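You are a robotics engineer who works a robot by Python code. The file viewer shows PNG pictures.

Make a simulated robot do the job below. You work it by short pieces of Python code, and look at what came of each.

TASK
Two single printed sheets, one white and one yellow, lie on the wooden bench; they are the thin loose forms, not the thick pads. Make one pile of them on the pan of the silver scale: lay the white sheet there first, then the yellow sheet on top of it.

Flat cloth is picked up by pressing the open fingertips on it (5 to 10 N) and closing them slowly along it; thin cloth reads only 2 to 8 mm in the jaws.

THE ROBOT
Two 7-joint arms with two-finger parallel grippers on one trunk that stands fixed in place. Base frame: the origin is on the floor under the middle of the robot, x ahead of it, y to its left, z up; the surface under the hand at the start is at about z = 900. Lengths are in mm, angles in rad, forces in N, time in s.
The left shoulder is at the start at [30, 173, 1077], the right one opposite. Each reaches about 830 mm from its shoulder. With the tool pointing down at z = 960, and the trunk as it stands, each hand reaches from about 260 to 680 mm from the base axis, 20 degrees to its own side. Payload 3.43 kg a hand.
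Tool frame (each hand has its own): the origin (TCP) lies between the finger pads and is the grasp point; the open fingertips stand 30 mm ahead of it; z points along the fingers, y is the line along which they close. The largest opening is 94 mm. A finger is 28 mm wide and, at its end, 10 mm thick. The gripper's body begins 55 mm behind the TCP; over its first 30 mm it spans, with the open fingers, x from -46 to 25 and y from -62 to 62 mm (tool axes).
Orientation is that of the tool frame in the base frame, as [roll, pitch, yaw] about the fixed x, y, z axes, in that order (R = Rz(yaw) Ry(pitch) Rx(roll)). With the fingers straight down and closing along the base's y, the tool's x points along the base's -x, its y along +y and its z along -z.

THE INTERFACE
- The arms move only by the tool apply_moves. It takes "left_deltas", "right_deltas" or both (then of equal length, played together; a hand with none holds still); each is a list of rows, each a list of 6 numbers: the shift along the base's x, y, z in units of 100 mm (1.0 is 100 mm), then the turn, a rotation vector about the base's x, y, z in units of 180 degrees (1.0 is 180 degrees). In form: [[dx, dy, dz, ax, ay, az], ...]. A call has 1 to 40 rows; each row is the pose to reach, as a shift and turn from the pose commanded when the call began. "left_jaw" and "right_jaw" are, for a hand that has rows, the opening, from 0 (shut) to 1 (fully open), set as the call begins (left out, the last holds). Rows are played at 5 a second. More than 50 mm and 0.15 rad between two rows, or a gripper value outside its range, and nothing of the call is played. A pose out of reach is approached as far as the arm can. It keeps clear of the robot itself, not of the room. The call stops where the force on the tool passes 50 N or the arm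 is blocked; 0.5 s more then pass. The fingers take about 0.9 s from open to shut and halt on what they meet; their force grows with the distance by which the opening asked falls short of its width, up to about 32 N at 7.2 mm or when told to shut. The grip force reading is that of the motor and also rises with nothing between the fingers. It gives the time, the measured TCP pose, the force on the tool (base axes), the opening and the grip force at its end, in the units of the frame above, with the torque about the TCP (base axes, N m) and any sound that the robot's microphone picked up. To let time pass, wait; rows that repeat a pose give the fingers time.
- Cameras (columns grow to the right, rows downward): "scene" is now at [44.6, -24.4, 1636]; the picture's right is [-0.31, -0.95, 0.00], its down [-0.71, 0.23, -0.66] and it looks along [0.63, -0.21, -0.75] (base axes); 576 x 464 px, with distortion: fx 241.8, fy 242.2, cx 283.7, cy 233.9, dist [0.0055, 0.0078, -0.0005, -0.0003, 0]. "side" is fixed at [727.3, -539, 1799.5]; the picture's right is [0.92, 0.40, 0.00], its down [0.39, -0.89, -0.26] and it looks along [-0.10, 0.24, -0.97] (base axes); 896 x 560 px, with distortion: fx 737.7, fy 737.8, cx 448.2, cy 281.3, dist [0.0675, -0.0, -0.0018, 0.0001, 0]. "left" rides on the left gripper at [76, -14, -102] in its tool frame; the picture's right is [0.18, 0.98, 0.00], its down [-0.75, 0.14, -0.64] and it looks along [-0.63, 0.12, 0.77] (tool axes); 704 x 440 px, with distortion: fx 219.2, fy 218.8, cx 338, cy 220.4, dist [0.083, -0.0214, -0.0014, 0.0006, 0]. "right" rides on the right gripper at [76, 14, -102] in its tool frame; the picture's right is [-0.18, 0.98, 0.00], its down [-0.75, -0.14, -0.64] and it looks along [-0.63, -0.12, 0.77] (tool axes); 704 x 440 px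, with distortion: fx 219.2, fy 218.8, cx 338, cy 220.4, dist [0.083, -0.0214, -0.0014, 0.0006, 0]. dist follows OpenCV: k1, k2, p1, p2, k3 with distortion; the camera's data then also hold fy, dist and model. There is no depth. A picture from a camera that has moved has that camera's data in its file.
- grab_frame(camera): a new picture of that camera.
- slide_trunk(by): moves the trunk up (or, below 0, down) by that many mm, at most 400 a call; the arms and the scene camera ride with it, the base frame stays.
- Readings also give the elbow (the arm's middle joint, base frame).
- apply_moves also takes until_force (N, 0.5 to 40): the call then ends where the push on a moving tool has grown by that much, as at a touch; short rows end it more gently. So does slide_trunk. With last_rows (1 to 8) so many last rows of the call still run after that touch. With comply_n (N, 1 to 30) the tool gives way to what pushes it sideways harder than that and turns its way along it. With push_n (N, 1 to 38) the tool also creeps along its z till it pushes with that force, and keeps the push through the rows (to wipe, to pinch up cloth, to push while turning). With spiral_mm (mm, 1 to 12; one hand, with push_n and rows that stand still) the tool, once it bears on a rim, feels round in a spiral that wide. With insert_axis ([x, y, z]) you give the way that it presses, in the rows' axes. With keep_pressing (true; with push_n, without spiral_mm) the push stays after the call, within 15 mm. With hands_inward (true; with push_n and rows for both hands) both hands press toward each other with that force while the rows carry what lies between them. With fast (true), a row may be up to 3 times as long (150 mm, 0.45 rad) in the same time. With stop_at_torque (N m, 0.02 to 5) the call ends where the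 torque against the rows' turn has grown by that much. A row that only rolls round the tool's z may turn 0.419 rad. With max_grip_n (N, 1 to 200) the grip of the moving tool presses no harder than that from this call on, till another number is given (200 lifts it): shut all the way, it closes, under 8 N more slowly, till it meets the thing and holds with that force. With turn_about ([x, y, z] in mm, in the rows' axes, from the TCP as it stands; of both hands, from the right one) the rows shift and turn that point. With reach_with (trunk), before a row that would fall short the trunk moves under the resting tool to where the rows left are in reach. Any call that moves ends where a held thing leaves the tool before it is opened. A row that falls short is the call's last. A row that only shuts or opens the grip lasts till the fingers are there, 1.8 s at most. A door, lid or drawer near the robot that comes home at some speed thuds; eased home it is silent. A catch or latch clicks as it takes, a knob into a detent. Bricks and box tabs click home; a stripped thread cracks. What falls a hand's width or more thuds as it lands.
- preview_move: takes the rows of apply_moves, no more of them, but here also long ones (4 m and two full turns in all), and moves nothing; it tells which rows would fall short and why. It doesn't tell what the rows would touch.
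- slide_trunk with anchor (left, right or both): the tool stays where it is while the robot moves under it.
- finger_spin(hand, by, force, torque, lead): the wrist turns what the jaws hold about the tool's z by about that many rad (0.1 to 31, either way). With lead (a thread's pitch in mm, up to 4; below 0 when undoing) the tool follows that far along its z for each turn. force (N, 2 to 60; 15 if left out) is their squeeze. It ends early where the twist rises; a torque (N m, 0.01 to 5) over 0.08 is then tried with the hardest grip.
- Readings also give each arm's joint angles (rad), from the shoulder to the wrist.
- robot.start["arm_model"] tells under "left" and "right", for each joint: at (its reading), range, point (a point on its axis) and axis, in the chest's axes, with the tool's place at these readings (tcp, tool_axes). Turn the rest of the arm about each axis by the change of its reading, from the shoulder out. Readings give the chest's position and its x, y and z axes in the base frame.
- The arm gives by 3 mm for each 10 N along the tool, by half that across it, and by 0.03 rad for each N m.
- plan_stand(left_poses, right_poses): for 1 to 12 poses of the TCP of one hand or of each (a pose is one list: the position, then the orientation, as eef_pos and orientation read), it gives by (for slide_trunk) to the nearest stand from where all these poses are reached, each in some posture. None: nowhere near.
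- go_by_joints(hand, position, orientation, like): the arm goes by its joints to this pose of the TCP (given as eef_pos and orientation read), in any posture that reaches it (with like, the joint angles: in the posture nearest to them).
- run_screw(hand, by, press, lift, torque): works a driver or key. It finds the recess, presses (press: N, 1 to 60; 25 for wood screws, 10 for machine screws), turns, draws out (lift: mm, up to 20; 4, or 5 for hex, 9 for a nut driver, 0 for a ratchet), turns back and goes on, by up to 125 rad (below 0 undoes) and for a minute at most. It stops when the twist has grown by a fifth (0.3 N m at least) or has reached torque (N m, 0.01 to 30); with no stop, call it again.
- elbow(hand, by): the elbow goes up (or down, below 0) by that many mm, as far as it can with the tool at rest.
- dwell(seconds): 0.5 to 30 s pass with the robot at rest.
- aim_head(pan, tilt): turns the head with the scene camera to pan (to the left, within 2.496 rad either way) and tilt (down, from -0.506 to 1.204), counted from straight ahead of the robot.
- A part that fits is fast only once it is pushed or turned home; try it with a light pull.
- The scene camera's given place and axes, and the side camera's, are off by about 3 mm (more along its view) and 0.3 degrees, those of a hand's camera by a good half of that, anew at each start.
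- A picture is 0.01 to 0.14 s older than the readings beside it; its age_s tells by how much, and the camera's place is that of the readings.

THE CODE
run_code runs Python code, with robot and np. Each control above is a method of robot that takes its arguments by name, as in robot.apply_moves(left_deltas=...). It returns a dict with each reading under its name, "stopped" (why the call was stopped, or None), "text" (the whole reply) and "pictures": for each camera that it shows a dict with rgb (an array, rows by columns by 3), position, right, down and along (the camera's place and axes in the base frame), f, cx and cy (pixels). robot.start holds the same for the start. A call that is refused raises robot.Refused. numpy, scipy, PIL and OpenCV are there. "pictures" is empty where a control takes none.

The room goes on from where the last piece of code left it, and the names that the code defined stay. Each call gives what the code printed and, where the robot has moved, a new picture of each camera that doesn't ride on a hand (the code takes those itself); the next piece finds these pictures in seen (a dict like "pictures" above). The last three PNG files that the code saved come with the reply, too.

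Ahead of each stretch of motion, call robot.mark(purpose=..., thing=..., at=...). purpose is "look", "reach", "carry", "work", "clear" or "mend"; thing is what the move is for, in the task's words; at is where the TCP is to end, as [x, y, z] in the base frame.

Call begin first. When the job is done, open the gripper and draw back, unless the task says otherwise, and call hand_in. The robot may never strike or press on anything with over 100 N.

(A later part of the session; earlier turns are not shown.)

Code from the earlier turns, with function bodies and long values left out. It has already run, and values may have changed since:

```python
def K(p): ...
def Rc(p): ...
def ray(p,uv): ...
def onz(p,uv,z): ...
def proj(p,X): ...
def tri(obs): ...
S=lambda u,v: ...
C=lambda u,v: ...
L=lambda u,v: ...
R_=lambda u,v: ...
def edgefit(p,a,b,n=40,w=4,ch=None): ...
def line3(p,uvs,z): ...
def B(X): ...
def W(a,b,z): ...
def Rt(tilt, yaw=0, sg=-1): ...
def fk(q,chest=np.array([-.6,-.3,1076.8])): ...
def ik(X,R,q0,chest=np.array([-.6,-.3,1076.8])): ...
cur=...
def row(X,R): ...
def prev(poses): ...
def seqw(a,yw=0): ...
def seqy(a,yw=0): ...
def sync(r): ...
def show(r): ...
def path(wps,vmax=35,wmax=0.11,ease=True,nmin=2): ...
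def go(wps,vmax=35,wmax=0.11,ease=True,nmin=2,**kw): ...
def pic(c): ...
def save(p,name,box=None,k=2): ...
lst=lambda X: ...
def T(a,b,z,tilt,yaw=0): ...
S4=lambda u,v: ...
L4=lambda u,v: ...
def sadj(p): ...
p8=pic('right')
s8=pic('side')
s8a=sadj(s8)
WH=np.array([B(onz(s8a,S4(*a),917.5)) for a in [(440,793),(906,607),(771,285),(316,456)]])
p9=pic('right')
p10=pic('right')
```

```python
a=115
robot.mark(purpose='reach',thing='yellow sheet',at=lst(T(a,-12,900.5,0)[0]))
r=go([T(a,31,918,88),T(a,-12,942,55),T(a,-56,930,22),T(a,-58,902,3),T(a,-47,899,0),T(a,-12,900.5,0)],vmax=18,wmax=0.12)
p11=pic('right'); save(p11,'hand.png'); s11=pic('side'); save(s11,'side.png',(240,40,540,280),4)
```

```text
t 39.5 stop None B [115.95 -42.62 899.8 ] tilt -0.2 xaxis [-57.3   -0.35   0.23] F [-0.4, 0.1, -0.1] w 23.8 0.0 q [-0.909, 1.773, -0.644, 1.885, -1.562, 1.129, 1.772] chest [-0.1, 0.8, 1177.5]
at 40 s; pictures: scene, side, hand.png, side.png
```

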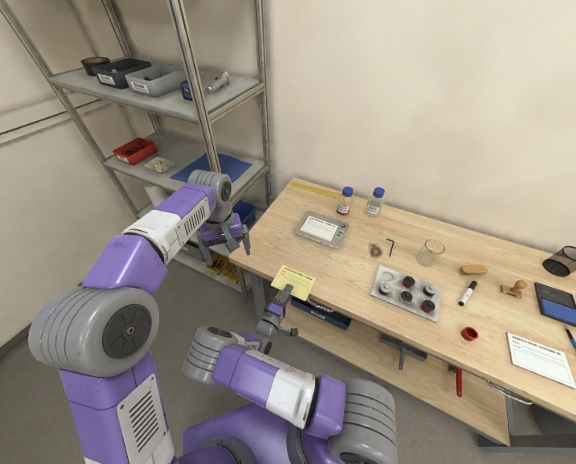

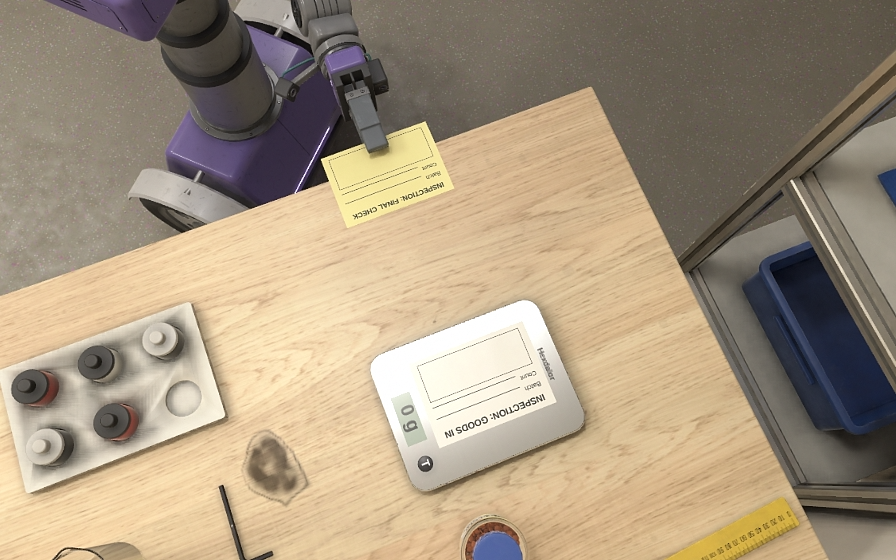

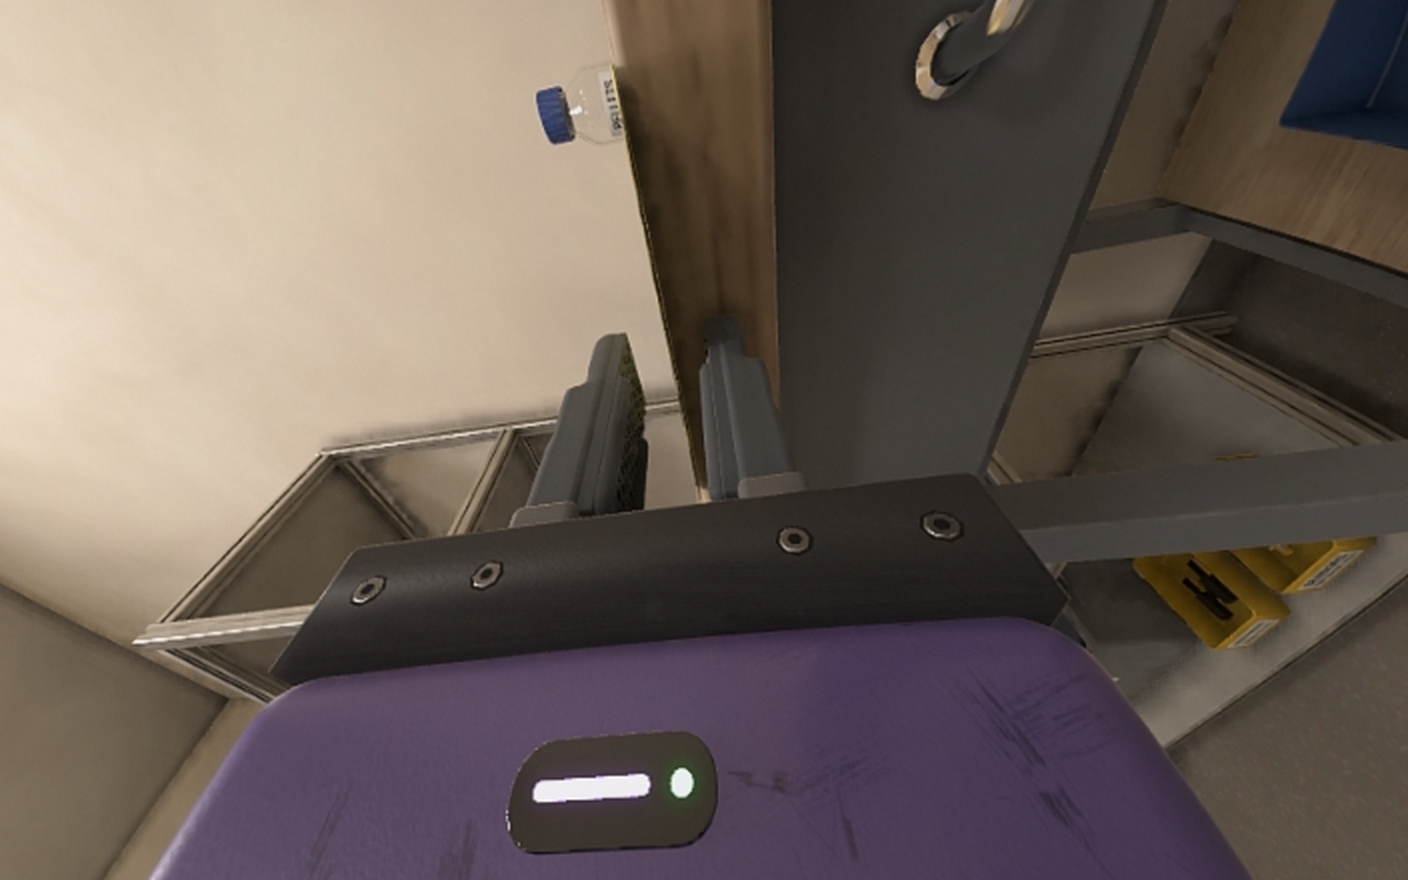

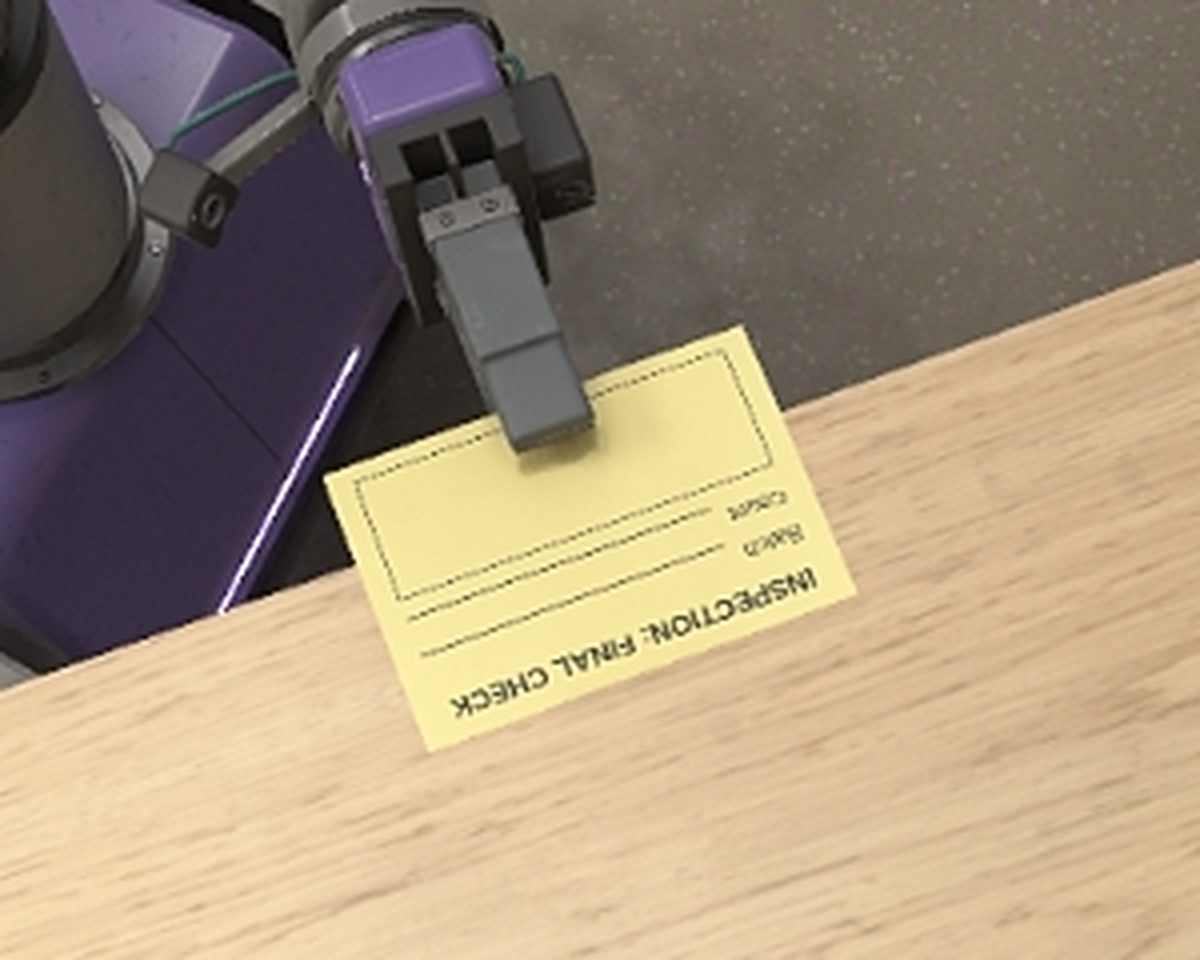

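```python
f=lambda u,v,x0,y0:B(onz(sadj(s11),((u+.5)/4-.5+x0,(v+.5)/4-.5+y0),900.5))
wf=np.array([f(352,757,200,60),f(787,598,200,60)]);yf=np.array([f(430,752,240,40),f(858,593,240,40)])
print(wf-[34.85,-42.37,0],yf-[115.95,-42.62,0])
r=robot.apply_moves(right_deltas=[[0]*6],right_jaw=0,max_grip_n=15); show(r)
assert 0.7<r['right_grip_width']<4
robot.mark(purpose='carry',thing='yellow sheet',at=lst(T(124,299,937.5,24)[0]))
r=go([T(115,-9,945,0),T(117,55,995,8),T(122,230,1006,19),T(124,308,990,21)],vmax=26)
p12=pic('right'); save(p12,'hand.png'); s12=pic('side'); save(s12,'side.png',(330,250,630,520),4)
```

```text
[[-73.14 111.62 900.5 ]
 [ 74.26 111.52 900.5 ]] [[-74.47 112.39 900.5 ]
 [ 73.45 111.72 900.5 ]]
t 41.2 stop None B [114.96 -43.19 898.6 ] tilt -0.2 xaxis [-57.3   -0.35   0.23] F [-0.1, -0.3, -0.5] w 1.6 32.4 q [-0.911, 1.773, -0.642, 1.888, -1.56, 1.131, 1.773] chest [-0.1, 0.8, 1177.5]
t 45.0 stop None B [125.23 279.76 997.9 ] tilt 20.5 xaxis [-57.3    0.34   0.23] F [-0.6, 0.7, 0.6] w 1.6 15.5 q [-0.312, 1.417, -1.091, 1.258, -1.909, 0.293, 1.34] chest [-0.0, 0.8, 1178.2]
at 45 s; pictures: scene, side, hand.png, side.png
```

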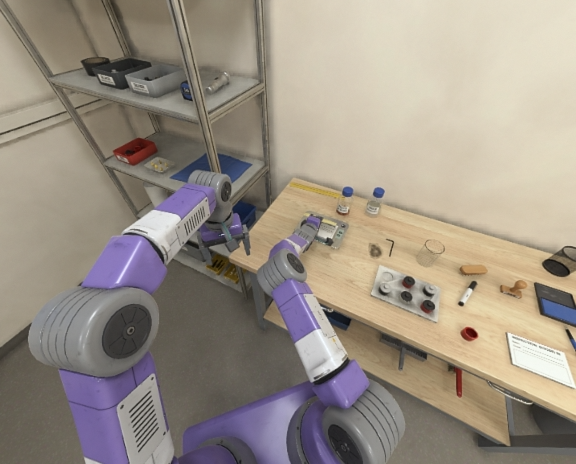

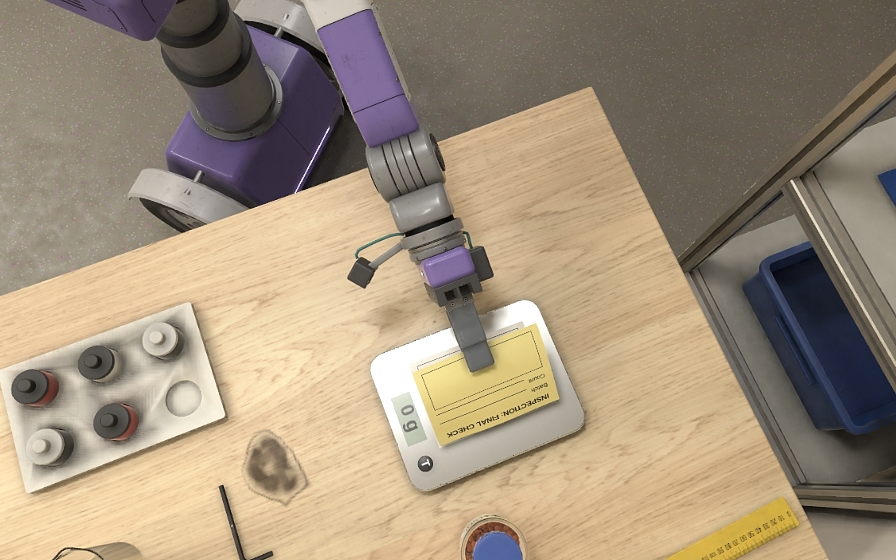

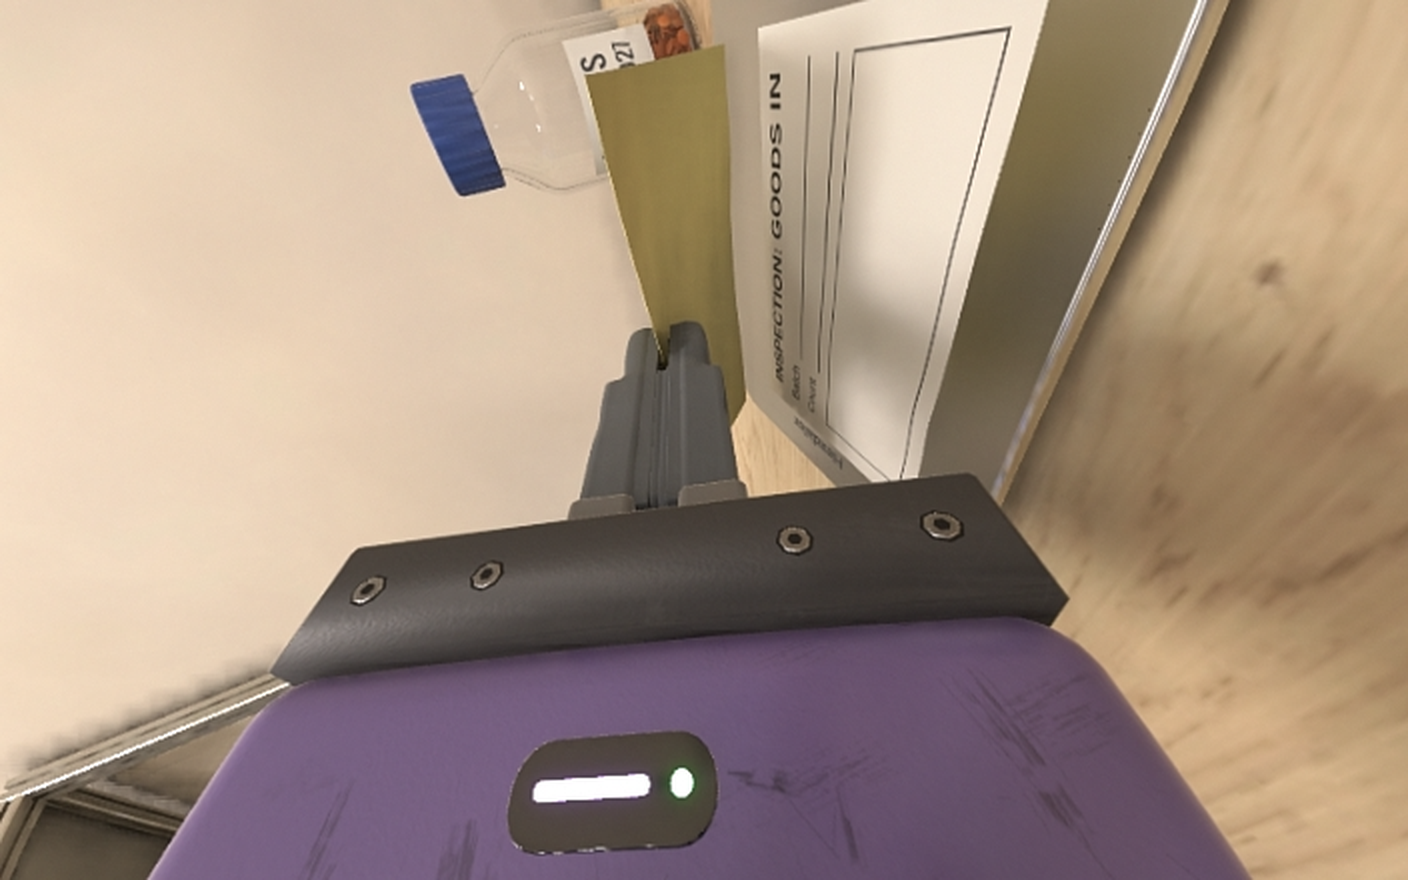

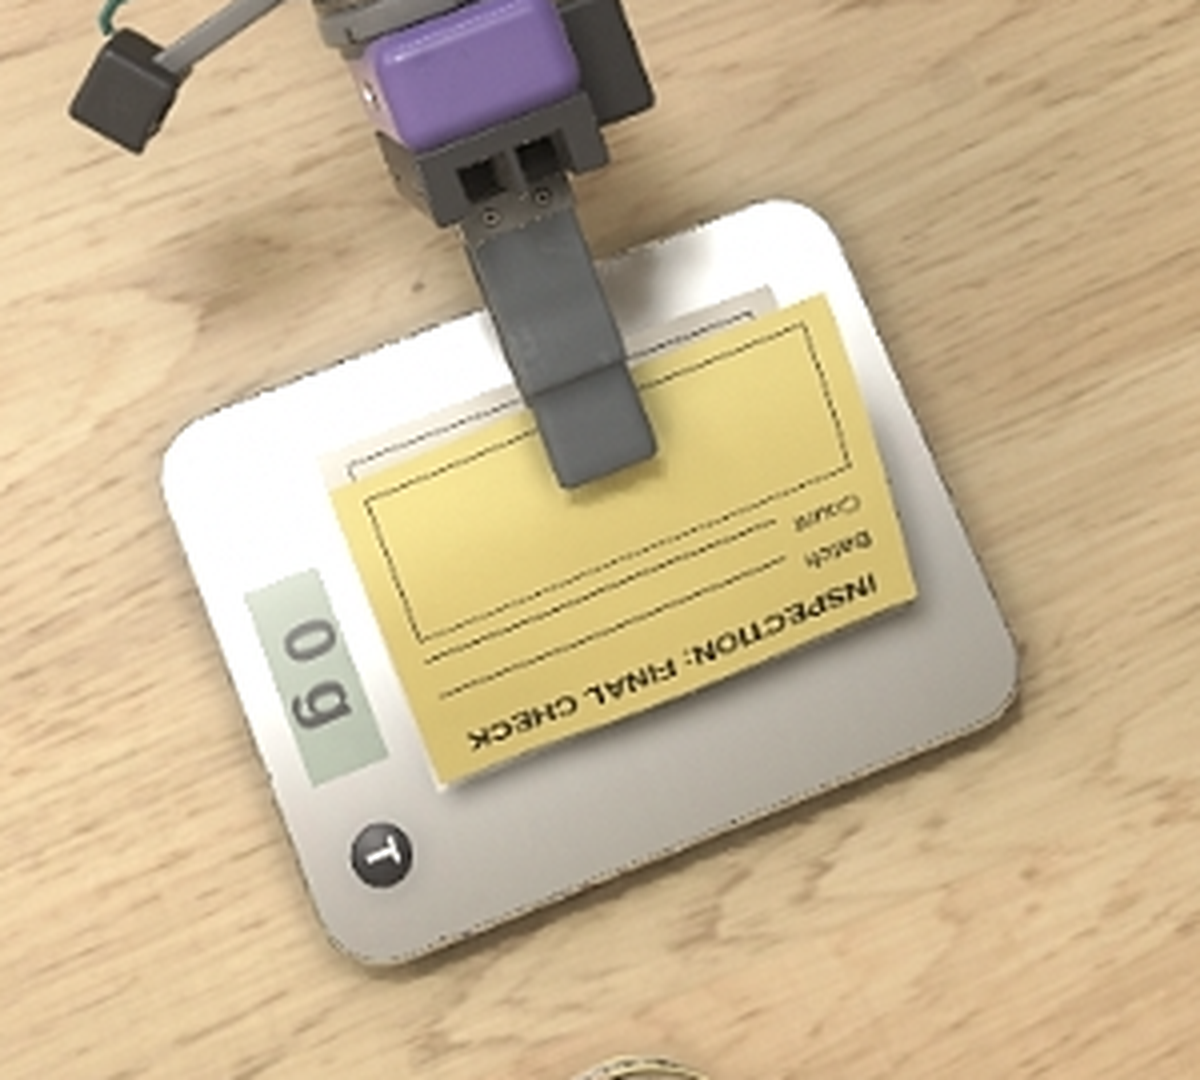

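```python
for nm,a_,b_ in [('farR',(443,785),(724,44)),('farL',(917,596),(746,396))]:
    X,res=tri([(sadj(s12),S4(*a_)),(p12,S(*b_))]); print(nm,B(X),res)
r=go([T(124.3,314,974,21),T(124.3,305,955,22),T(124.3,299,937.5,24)],vmax=8)
p13=pic('right'); save(p13,'hand.png'); s13=pic('side'); save(s13,'side.png',(330,250,630,520),4)
```

```text
farR [ 51.5  369.72 932.31] [array([-1.7,  0.6]), array([0.3, 4. ])]
farL [199.42 371.2  934.18] [array([-1. ,  1.4]), array([0.3, 1.6])]
t 47.3 stop None B [124.81 270.57 947.6 ] tilt 23.8 xaxis [-57.3    0.34   0.23] F [0.0, -0.2, -0.9] w 1.6 15.9 q [-0.265, 1.477, -1.038, 1.222, -1.897, 0.3, 1.347] chest [-0.1, 0.9, 1178.2]
at 47 s; pictures: scene, side, hand.png, side.png
```

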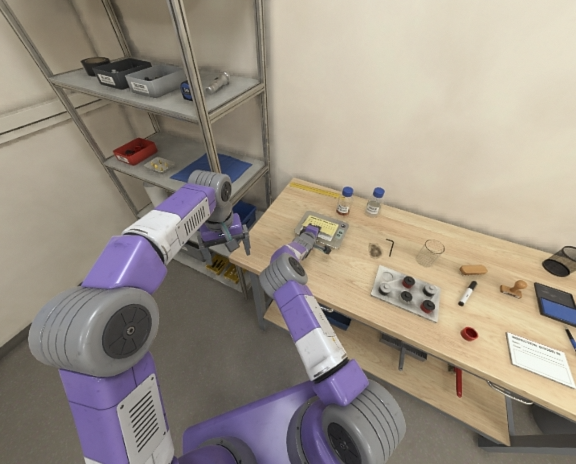

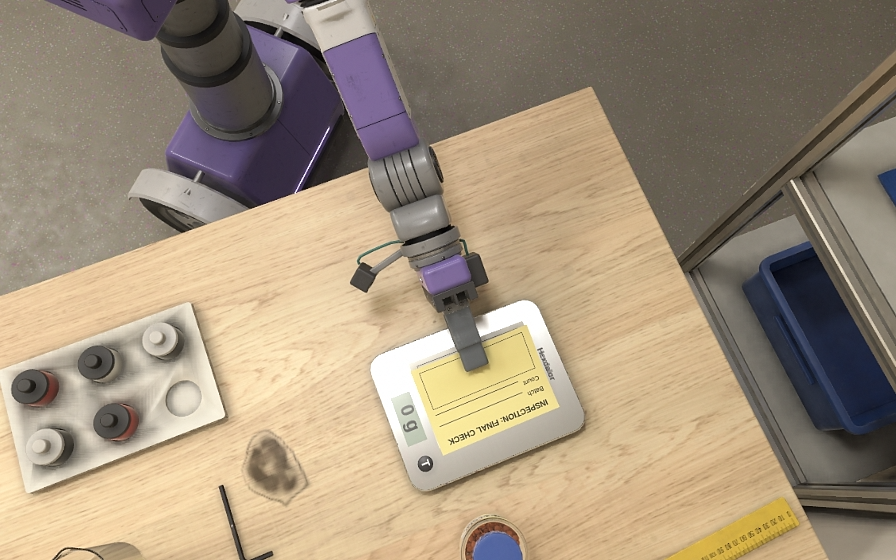

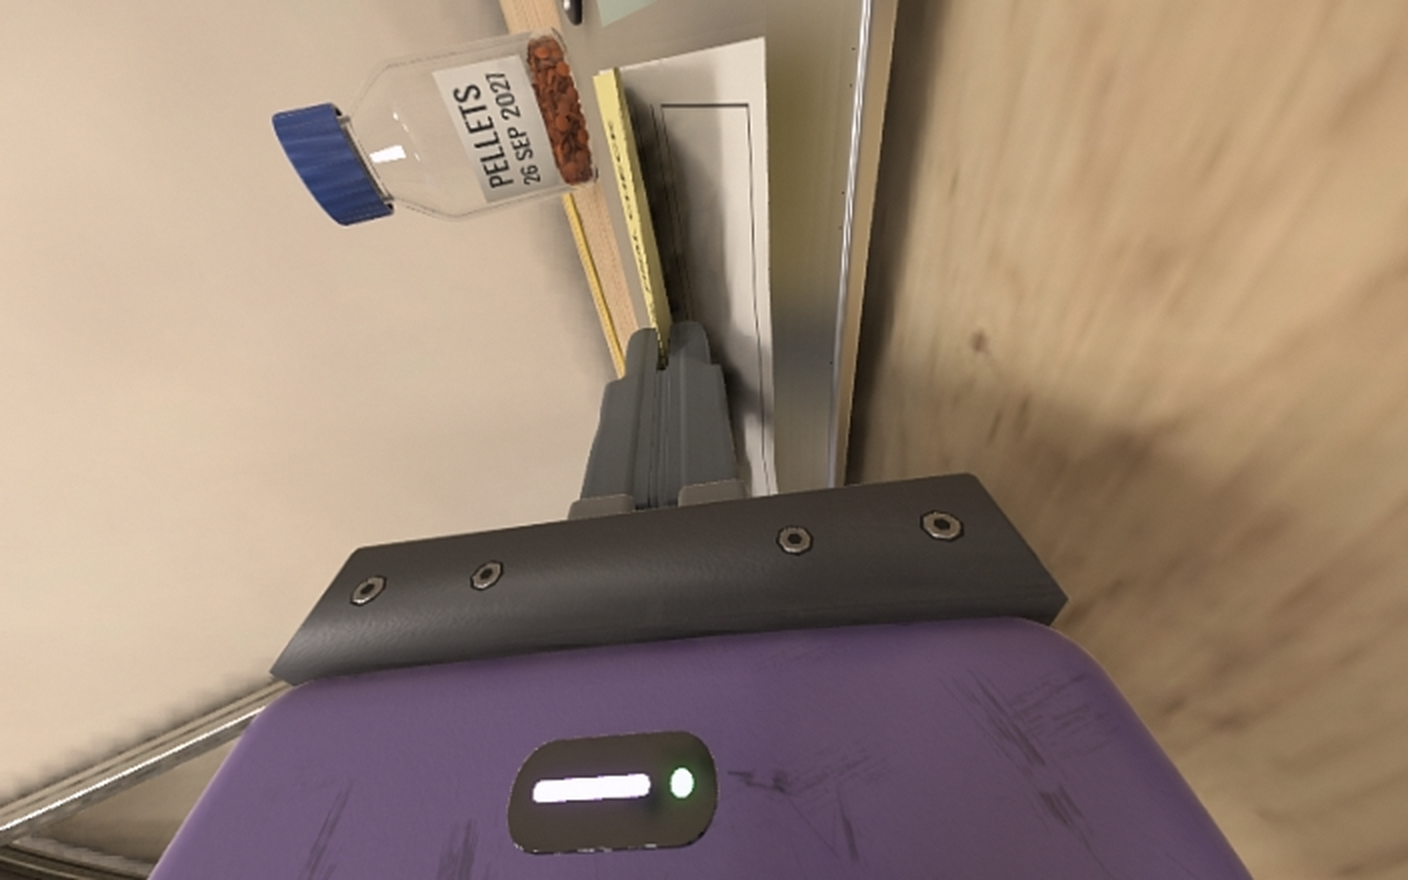

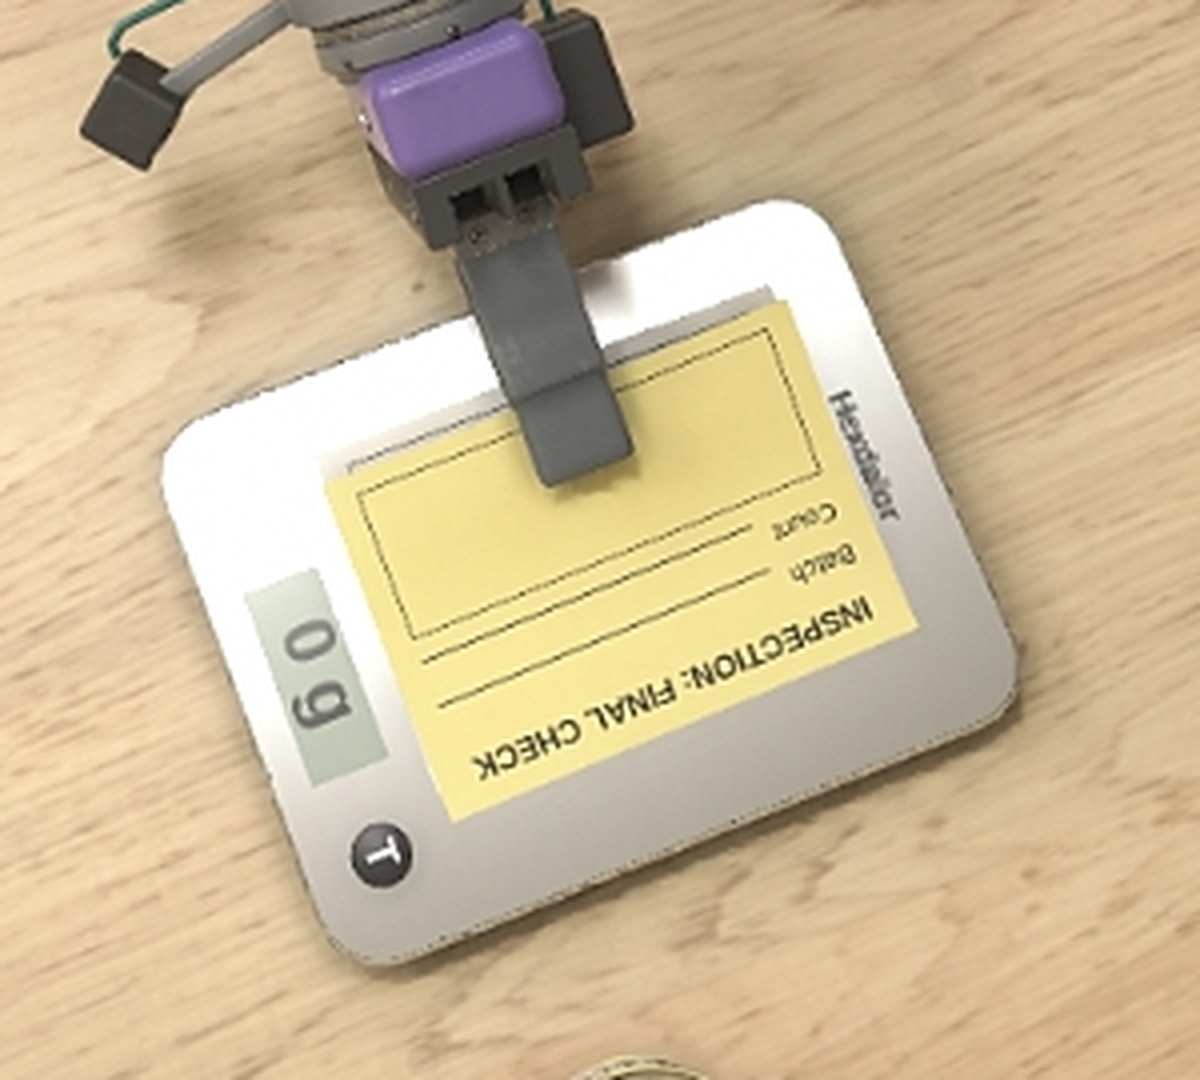

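```python
X,res=tri([(p8,S(653,68)),(p13,S(765,37))]);print(B(X),res)
X,res=tri([(p8,S(645,115)),(p13,S(747,104)),(p12,S(1010,27))]);print(B(X),res)
for z in (915,917,919,921): print(z,[B(onz(p13,S(*u),z))[:2] for u in [(765,37),(772,330)]],[B(onz(p12,S(*u),z))[:2] for u in [(1046,3),(955,320)]],[B(onz(p8,S(*u),z))[:2] for u in [(653,68),(692,315)]])
```

```text
[ 48.6  283.93 904.25] [array([0. , 0.2]), array([-0. , -0.2])]
[ 57.62 272.99 916.89] [array([3. , 0.2]), array([-2.3,  0.4]), array([-2. , -0.7])]
915 [array([ 48.5 , 266.79]), array([106.69, 267.44])] [array([ 55.5, 267.2]), array([119.08, 268.66])] [array([ 48.39, 271.01]), array([117.01, 272.64])]
917 [array([ 48.47, 263.6 ]), array([104.73, 264.23])] [array([ 55.38, 265.55]), array([117.76, 266.97])] [array([ 48.36, 268.61]), array([115.61, 270.2 ])]
919 [array([ 48.44, 260.42]), array([102.78, 261.02])] [array([ 55.25, 263.89]), array([116.44, 265.29])] [array([ 48.34, 266.2 ]), array([114.21, 267.76])]
921 [array([ 48.41, 257.23]), array([100.82, 257.81])] [array([ 55.13, 262.24]), array([115.12, 263.61])] [array([ 48.31, 263.8 ]), array([112.81, 265.33])]
at 47 s; pictures: none, as the robot has not moved
```

```python
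robot.mark(purpose='clear',thing='yellow sheet',at=lst(T(124.3,254,938,42)[0]))
r=robot.apply_moves(right_deltas=[[0]*6],right_jaw=0.115); show(r)
r=go([T(124.3,293,937,35),T(124.3,276,936.5,40),T(124.3,254,938,42)],vmax=9,wmax=0.08)
p14=pic('right'); save(p14,'hand.png'); s14=pic('side'); save(s14,'side.png',(330,250,630,520),4)
```

```text
t 48.0 stop None B [124.74 270.64 947.8 ] tilt 23.8 xaxis [-57.3    0.34   0.23] F [-0.2, -0.4, 0.5] w 10.7 0.0 q [-0.265, 1.477, -1.038, 1.223, -1.899, 0.3, 1.347] chest [-0.1, 0.8, 1178.2]
t 50.1 stop None B [124.72 231.39 957.4 ] tilt 41.9 xaxis [-57.3    0.17   0.17] F [0.2, 0.3, 0.2] w 10.7 0.0 q [-0.208, 1.171, -0.721, 1.33, -1.299, 0.257, 0.421] chest [-0.1, 0.9, 1178.2]
at 50 s; pictures: scene, side, hand.png, side.png
```

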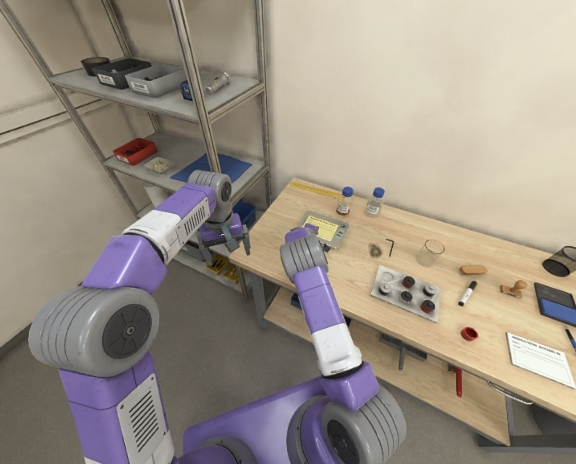

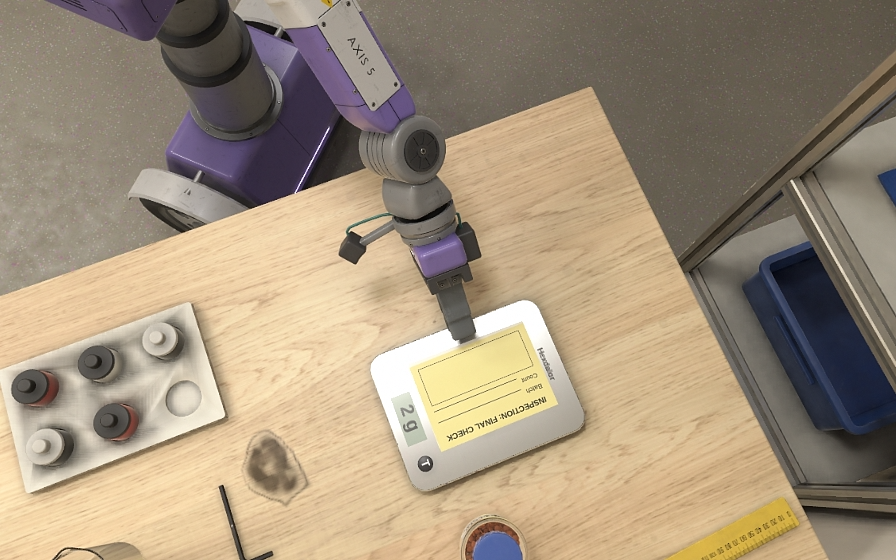

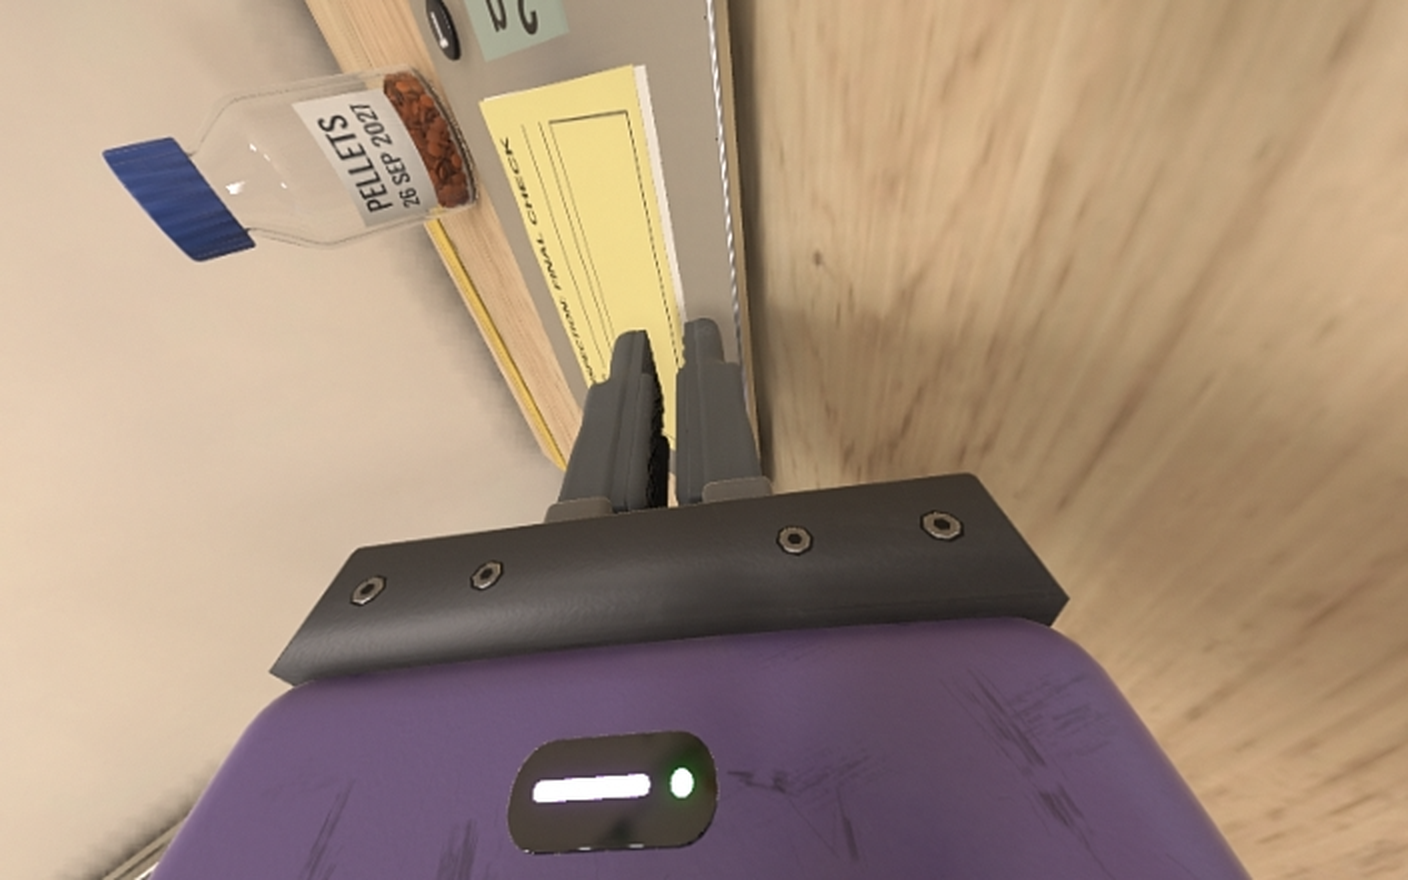

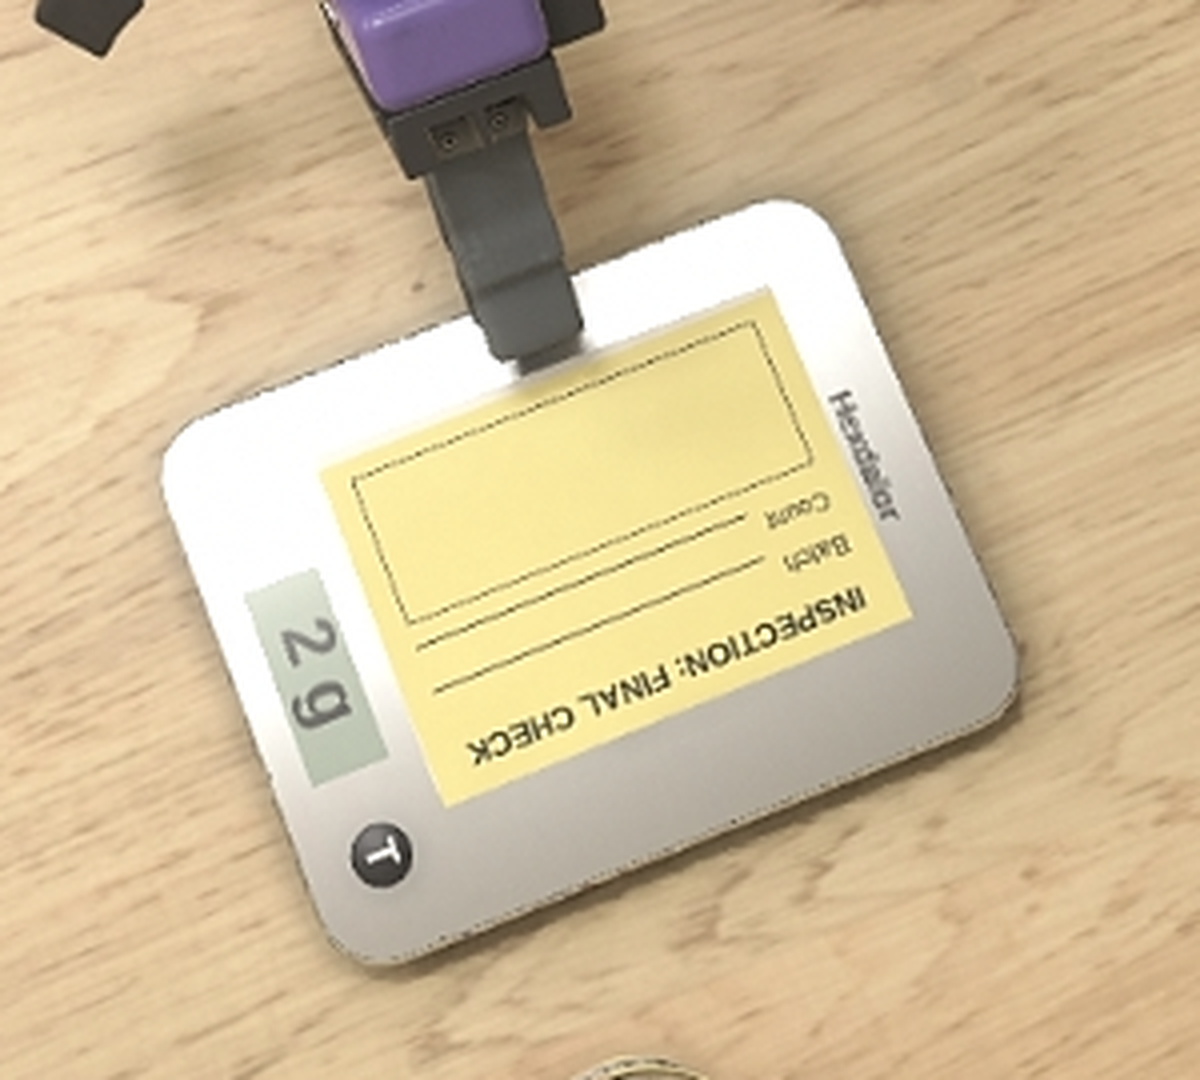

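```python
robot.mark(purpose='clear',thing='pile of sheets on the scale',at=lst(T(70,135,1050,55)[0]))
r=go([T(70,135,1050,55)],vmax=38,right_jaw=1.0)
p15=pic('right'); save(p15,'hand.png'); s15=pic('side'); save(s15,'side.png',(330,250,630,520),4); save(pic('left'),'left.png',(0,80,220,220),6)
YE=np.array([B(onz(sadj(s15),S4(*a_),918.5)) for a_ in [(446,807),(912,615),(773,291),(319,469)]]);print(YE,YE.mean(0)-WH.mean(0))
```

```text
t 52.1 stop None B [  69.01  116.06 1074.1 ] tilt 54.7 xaxis [-57.3    0.22   0.17] F [0.1, 0.0, 0.7] w 93.9 0.1 q [-0.319, 0.567, -0.529, 1.836, -1.103, 0.473, -0.005] chest [-0.0, 0.8, 1178.2]
[[ 52.12 375.24 918.5 ]
 [200.2  374.01 918.5 ]
 [200.15 269.31 918.5 ]
 [ 52.4  269.71 918.5 ]] [-0.04  3.35  1.  ]
at 52 s; pictures: scene, side, hand.png, side.png, left.png
```

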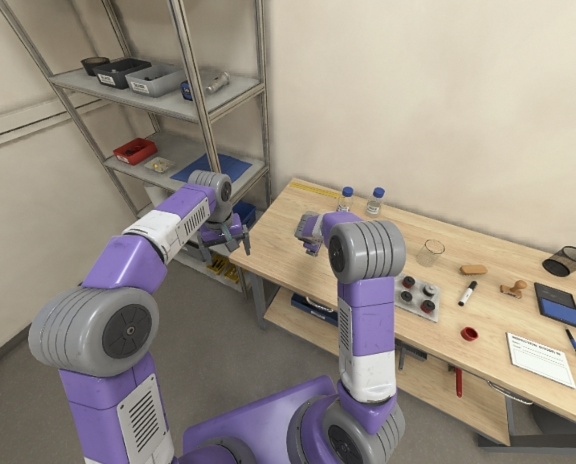

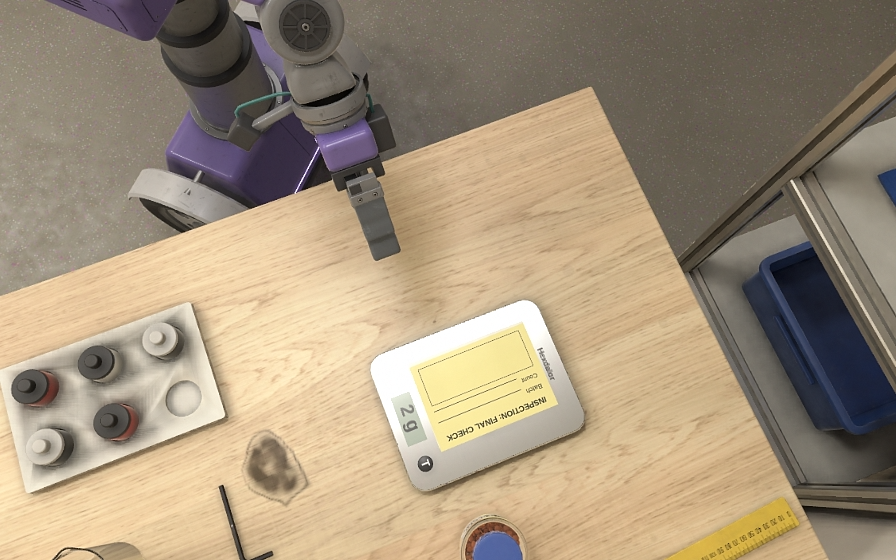

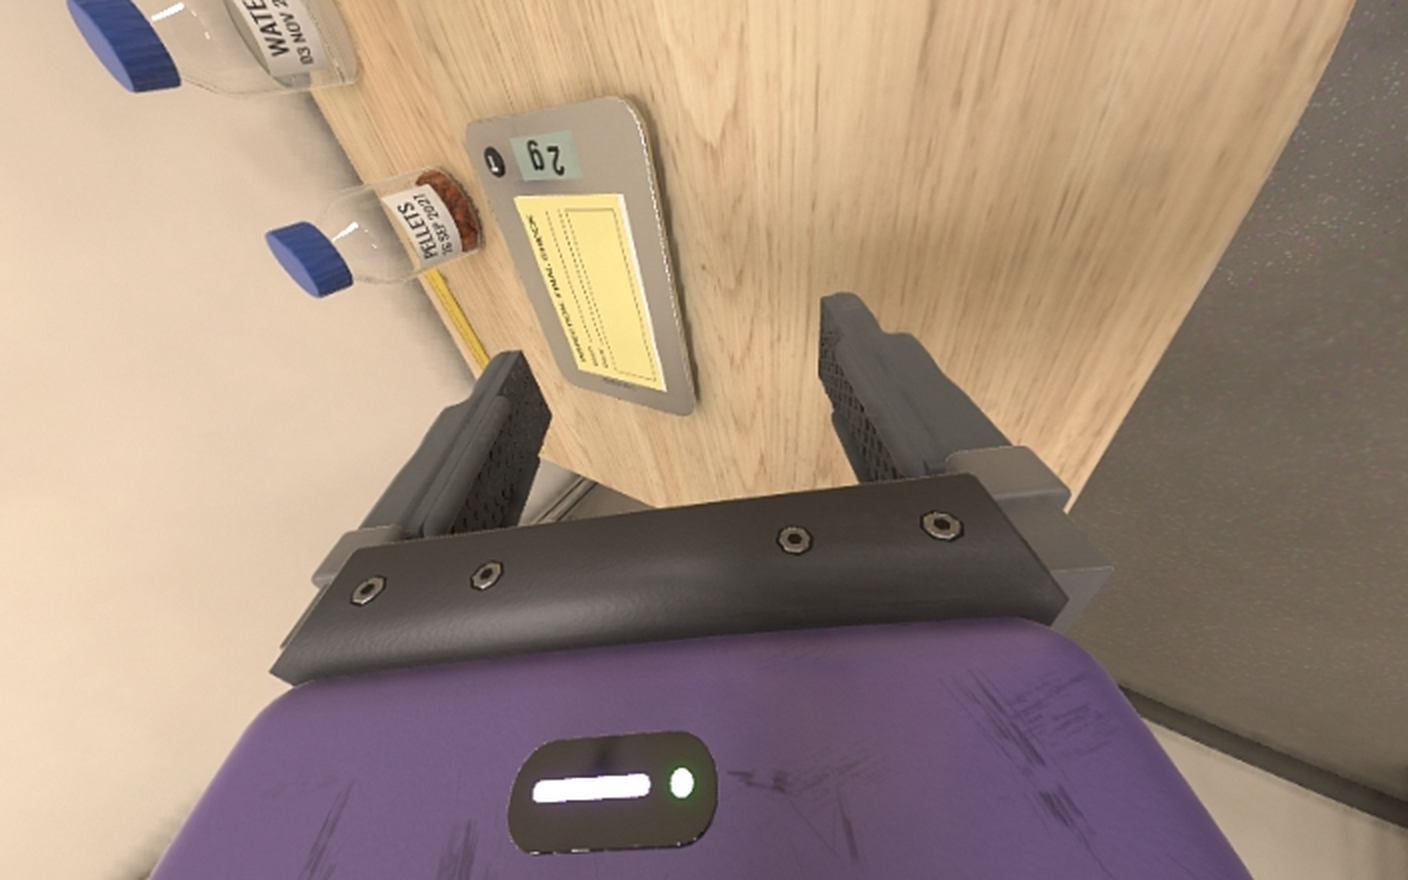

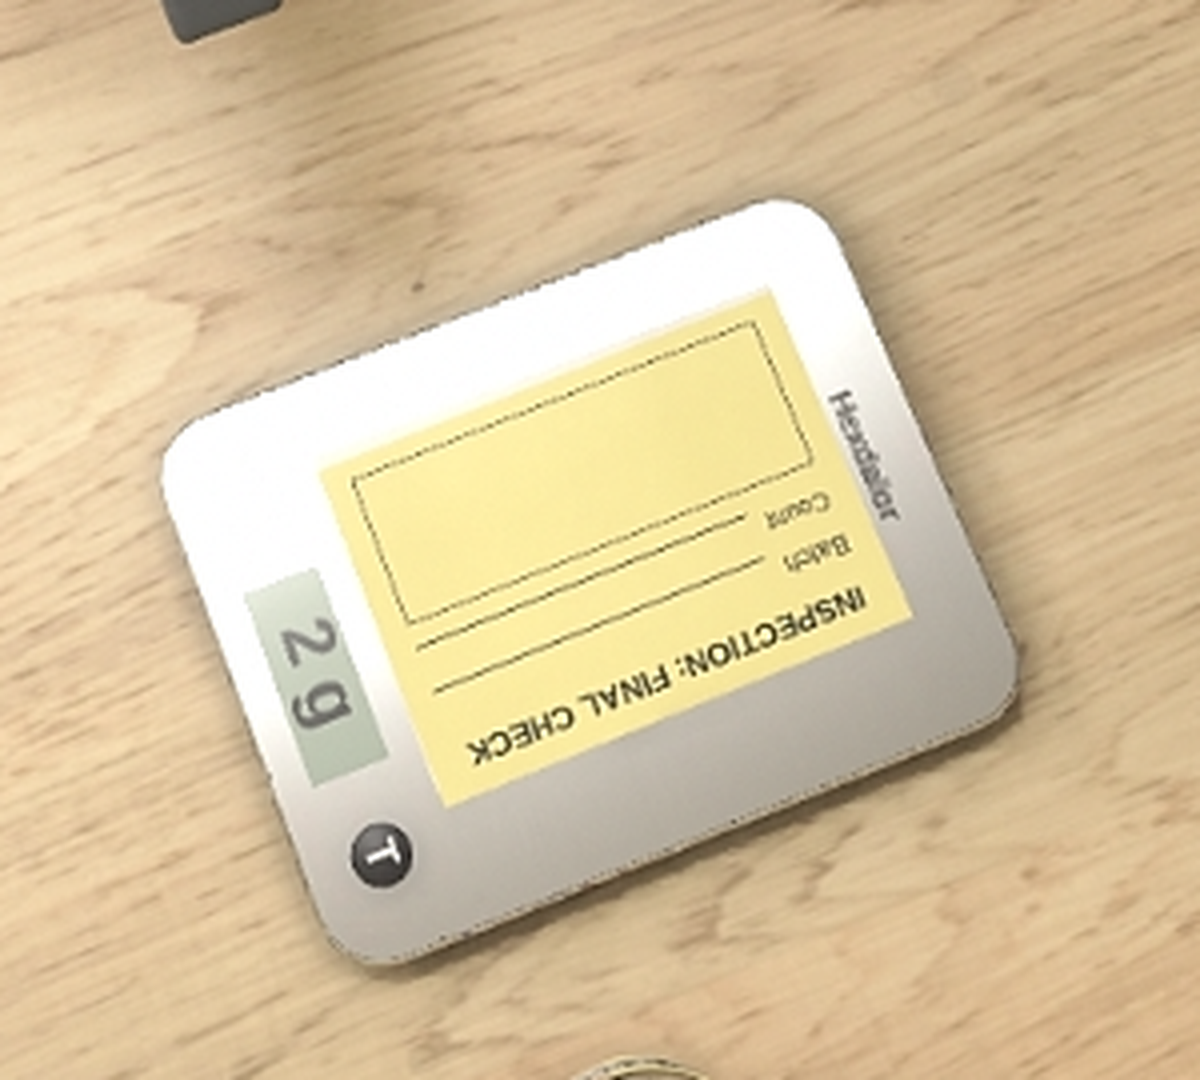

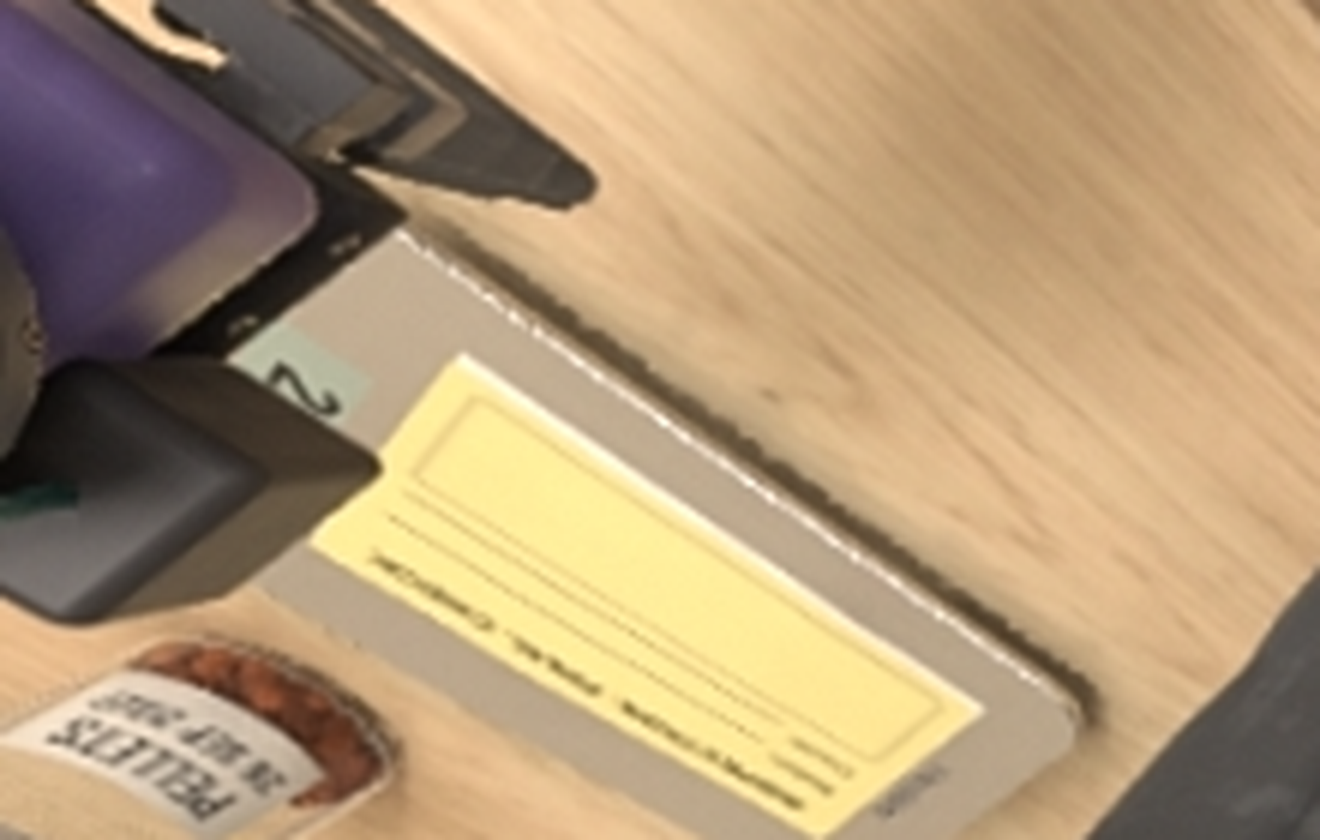

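Request:
hand_in()

```text
Handed in.
```

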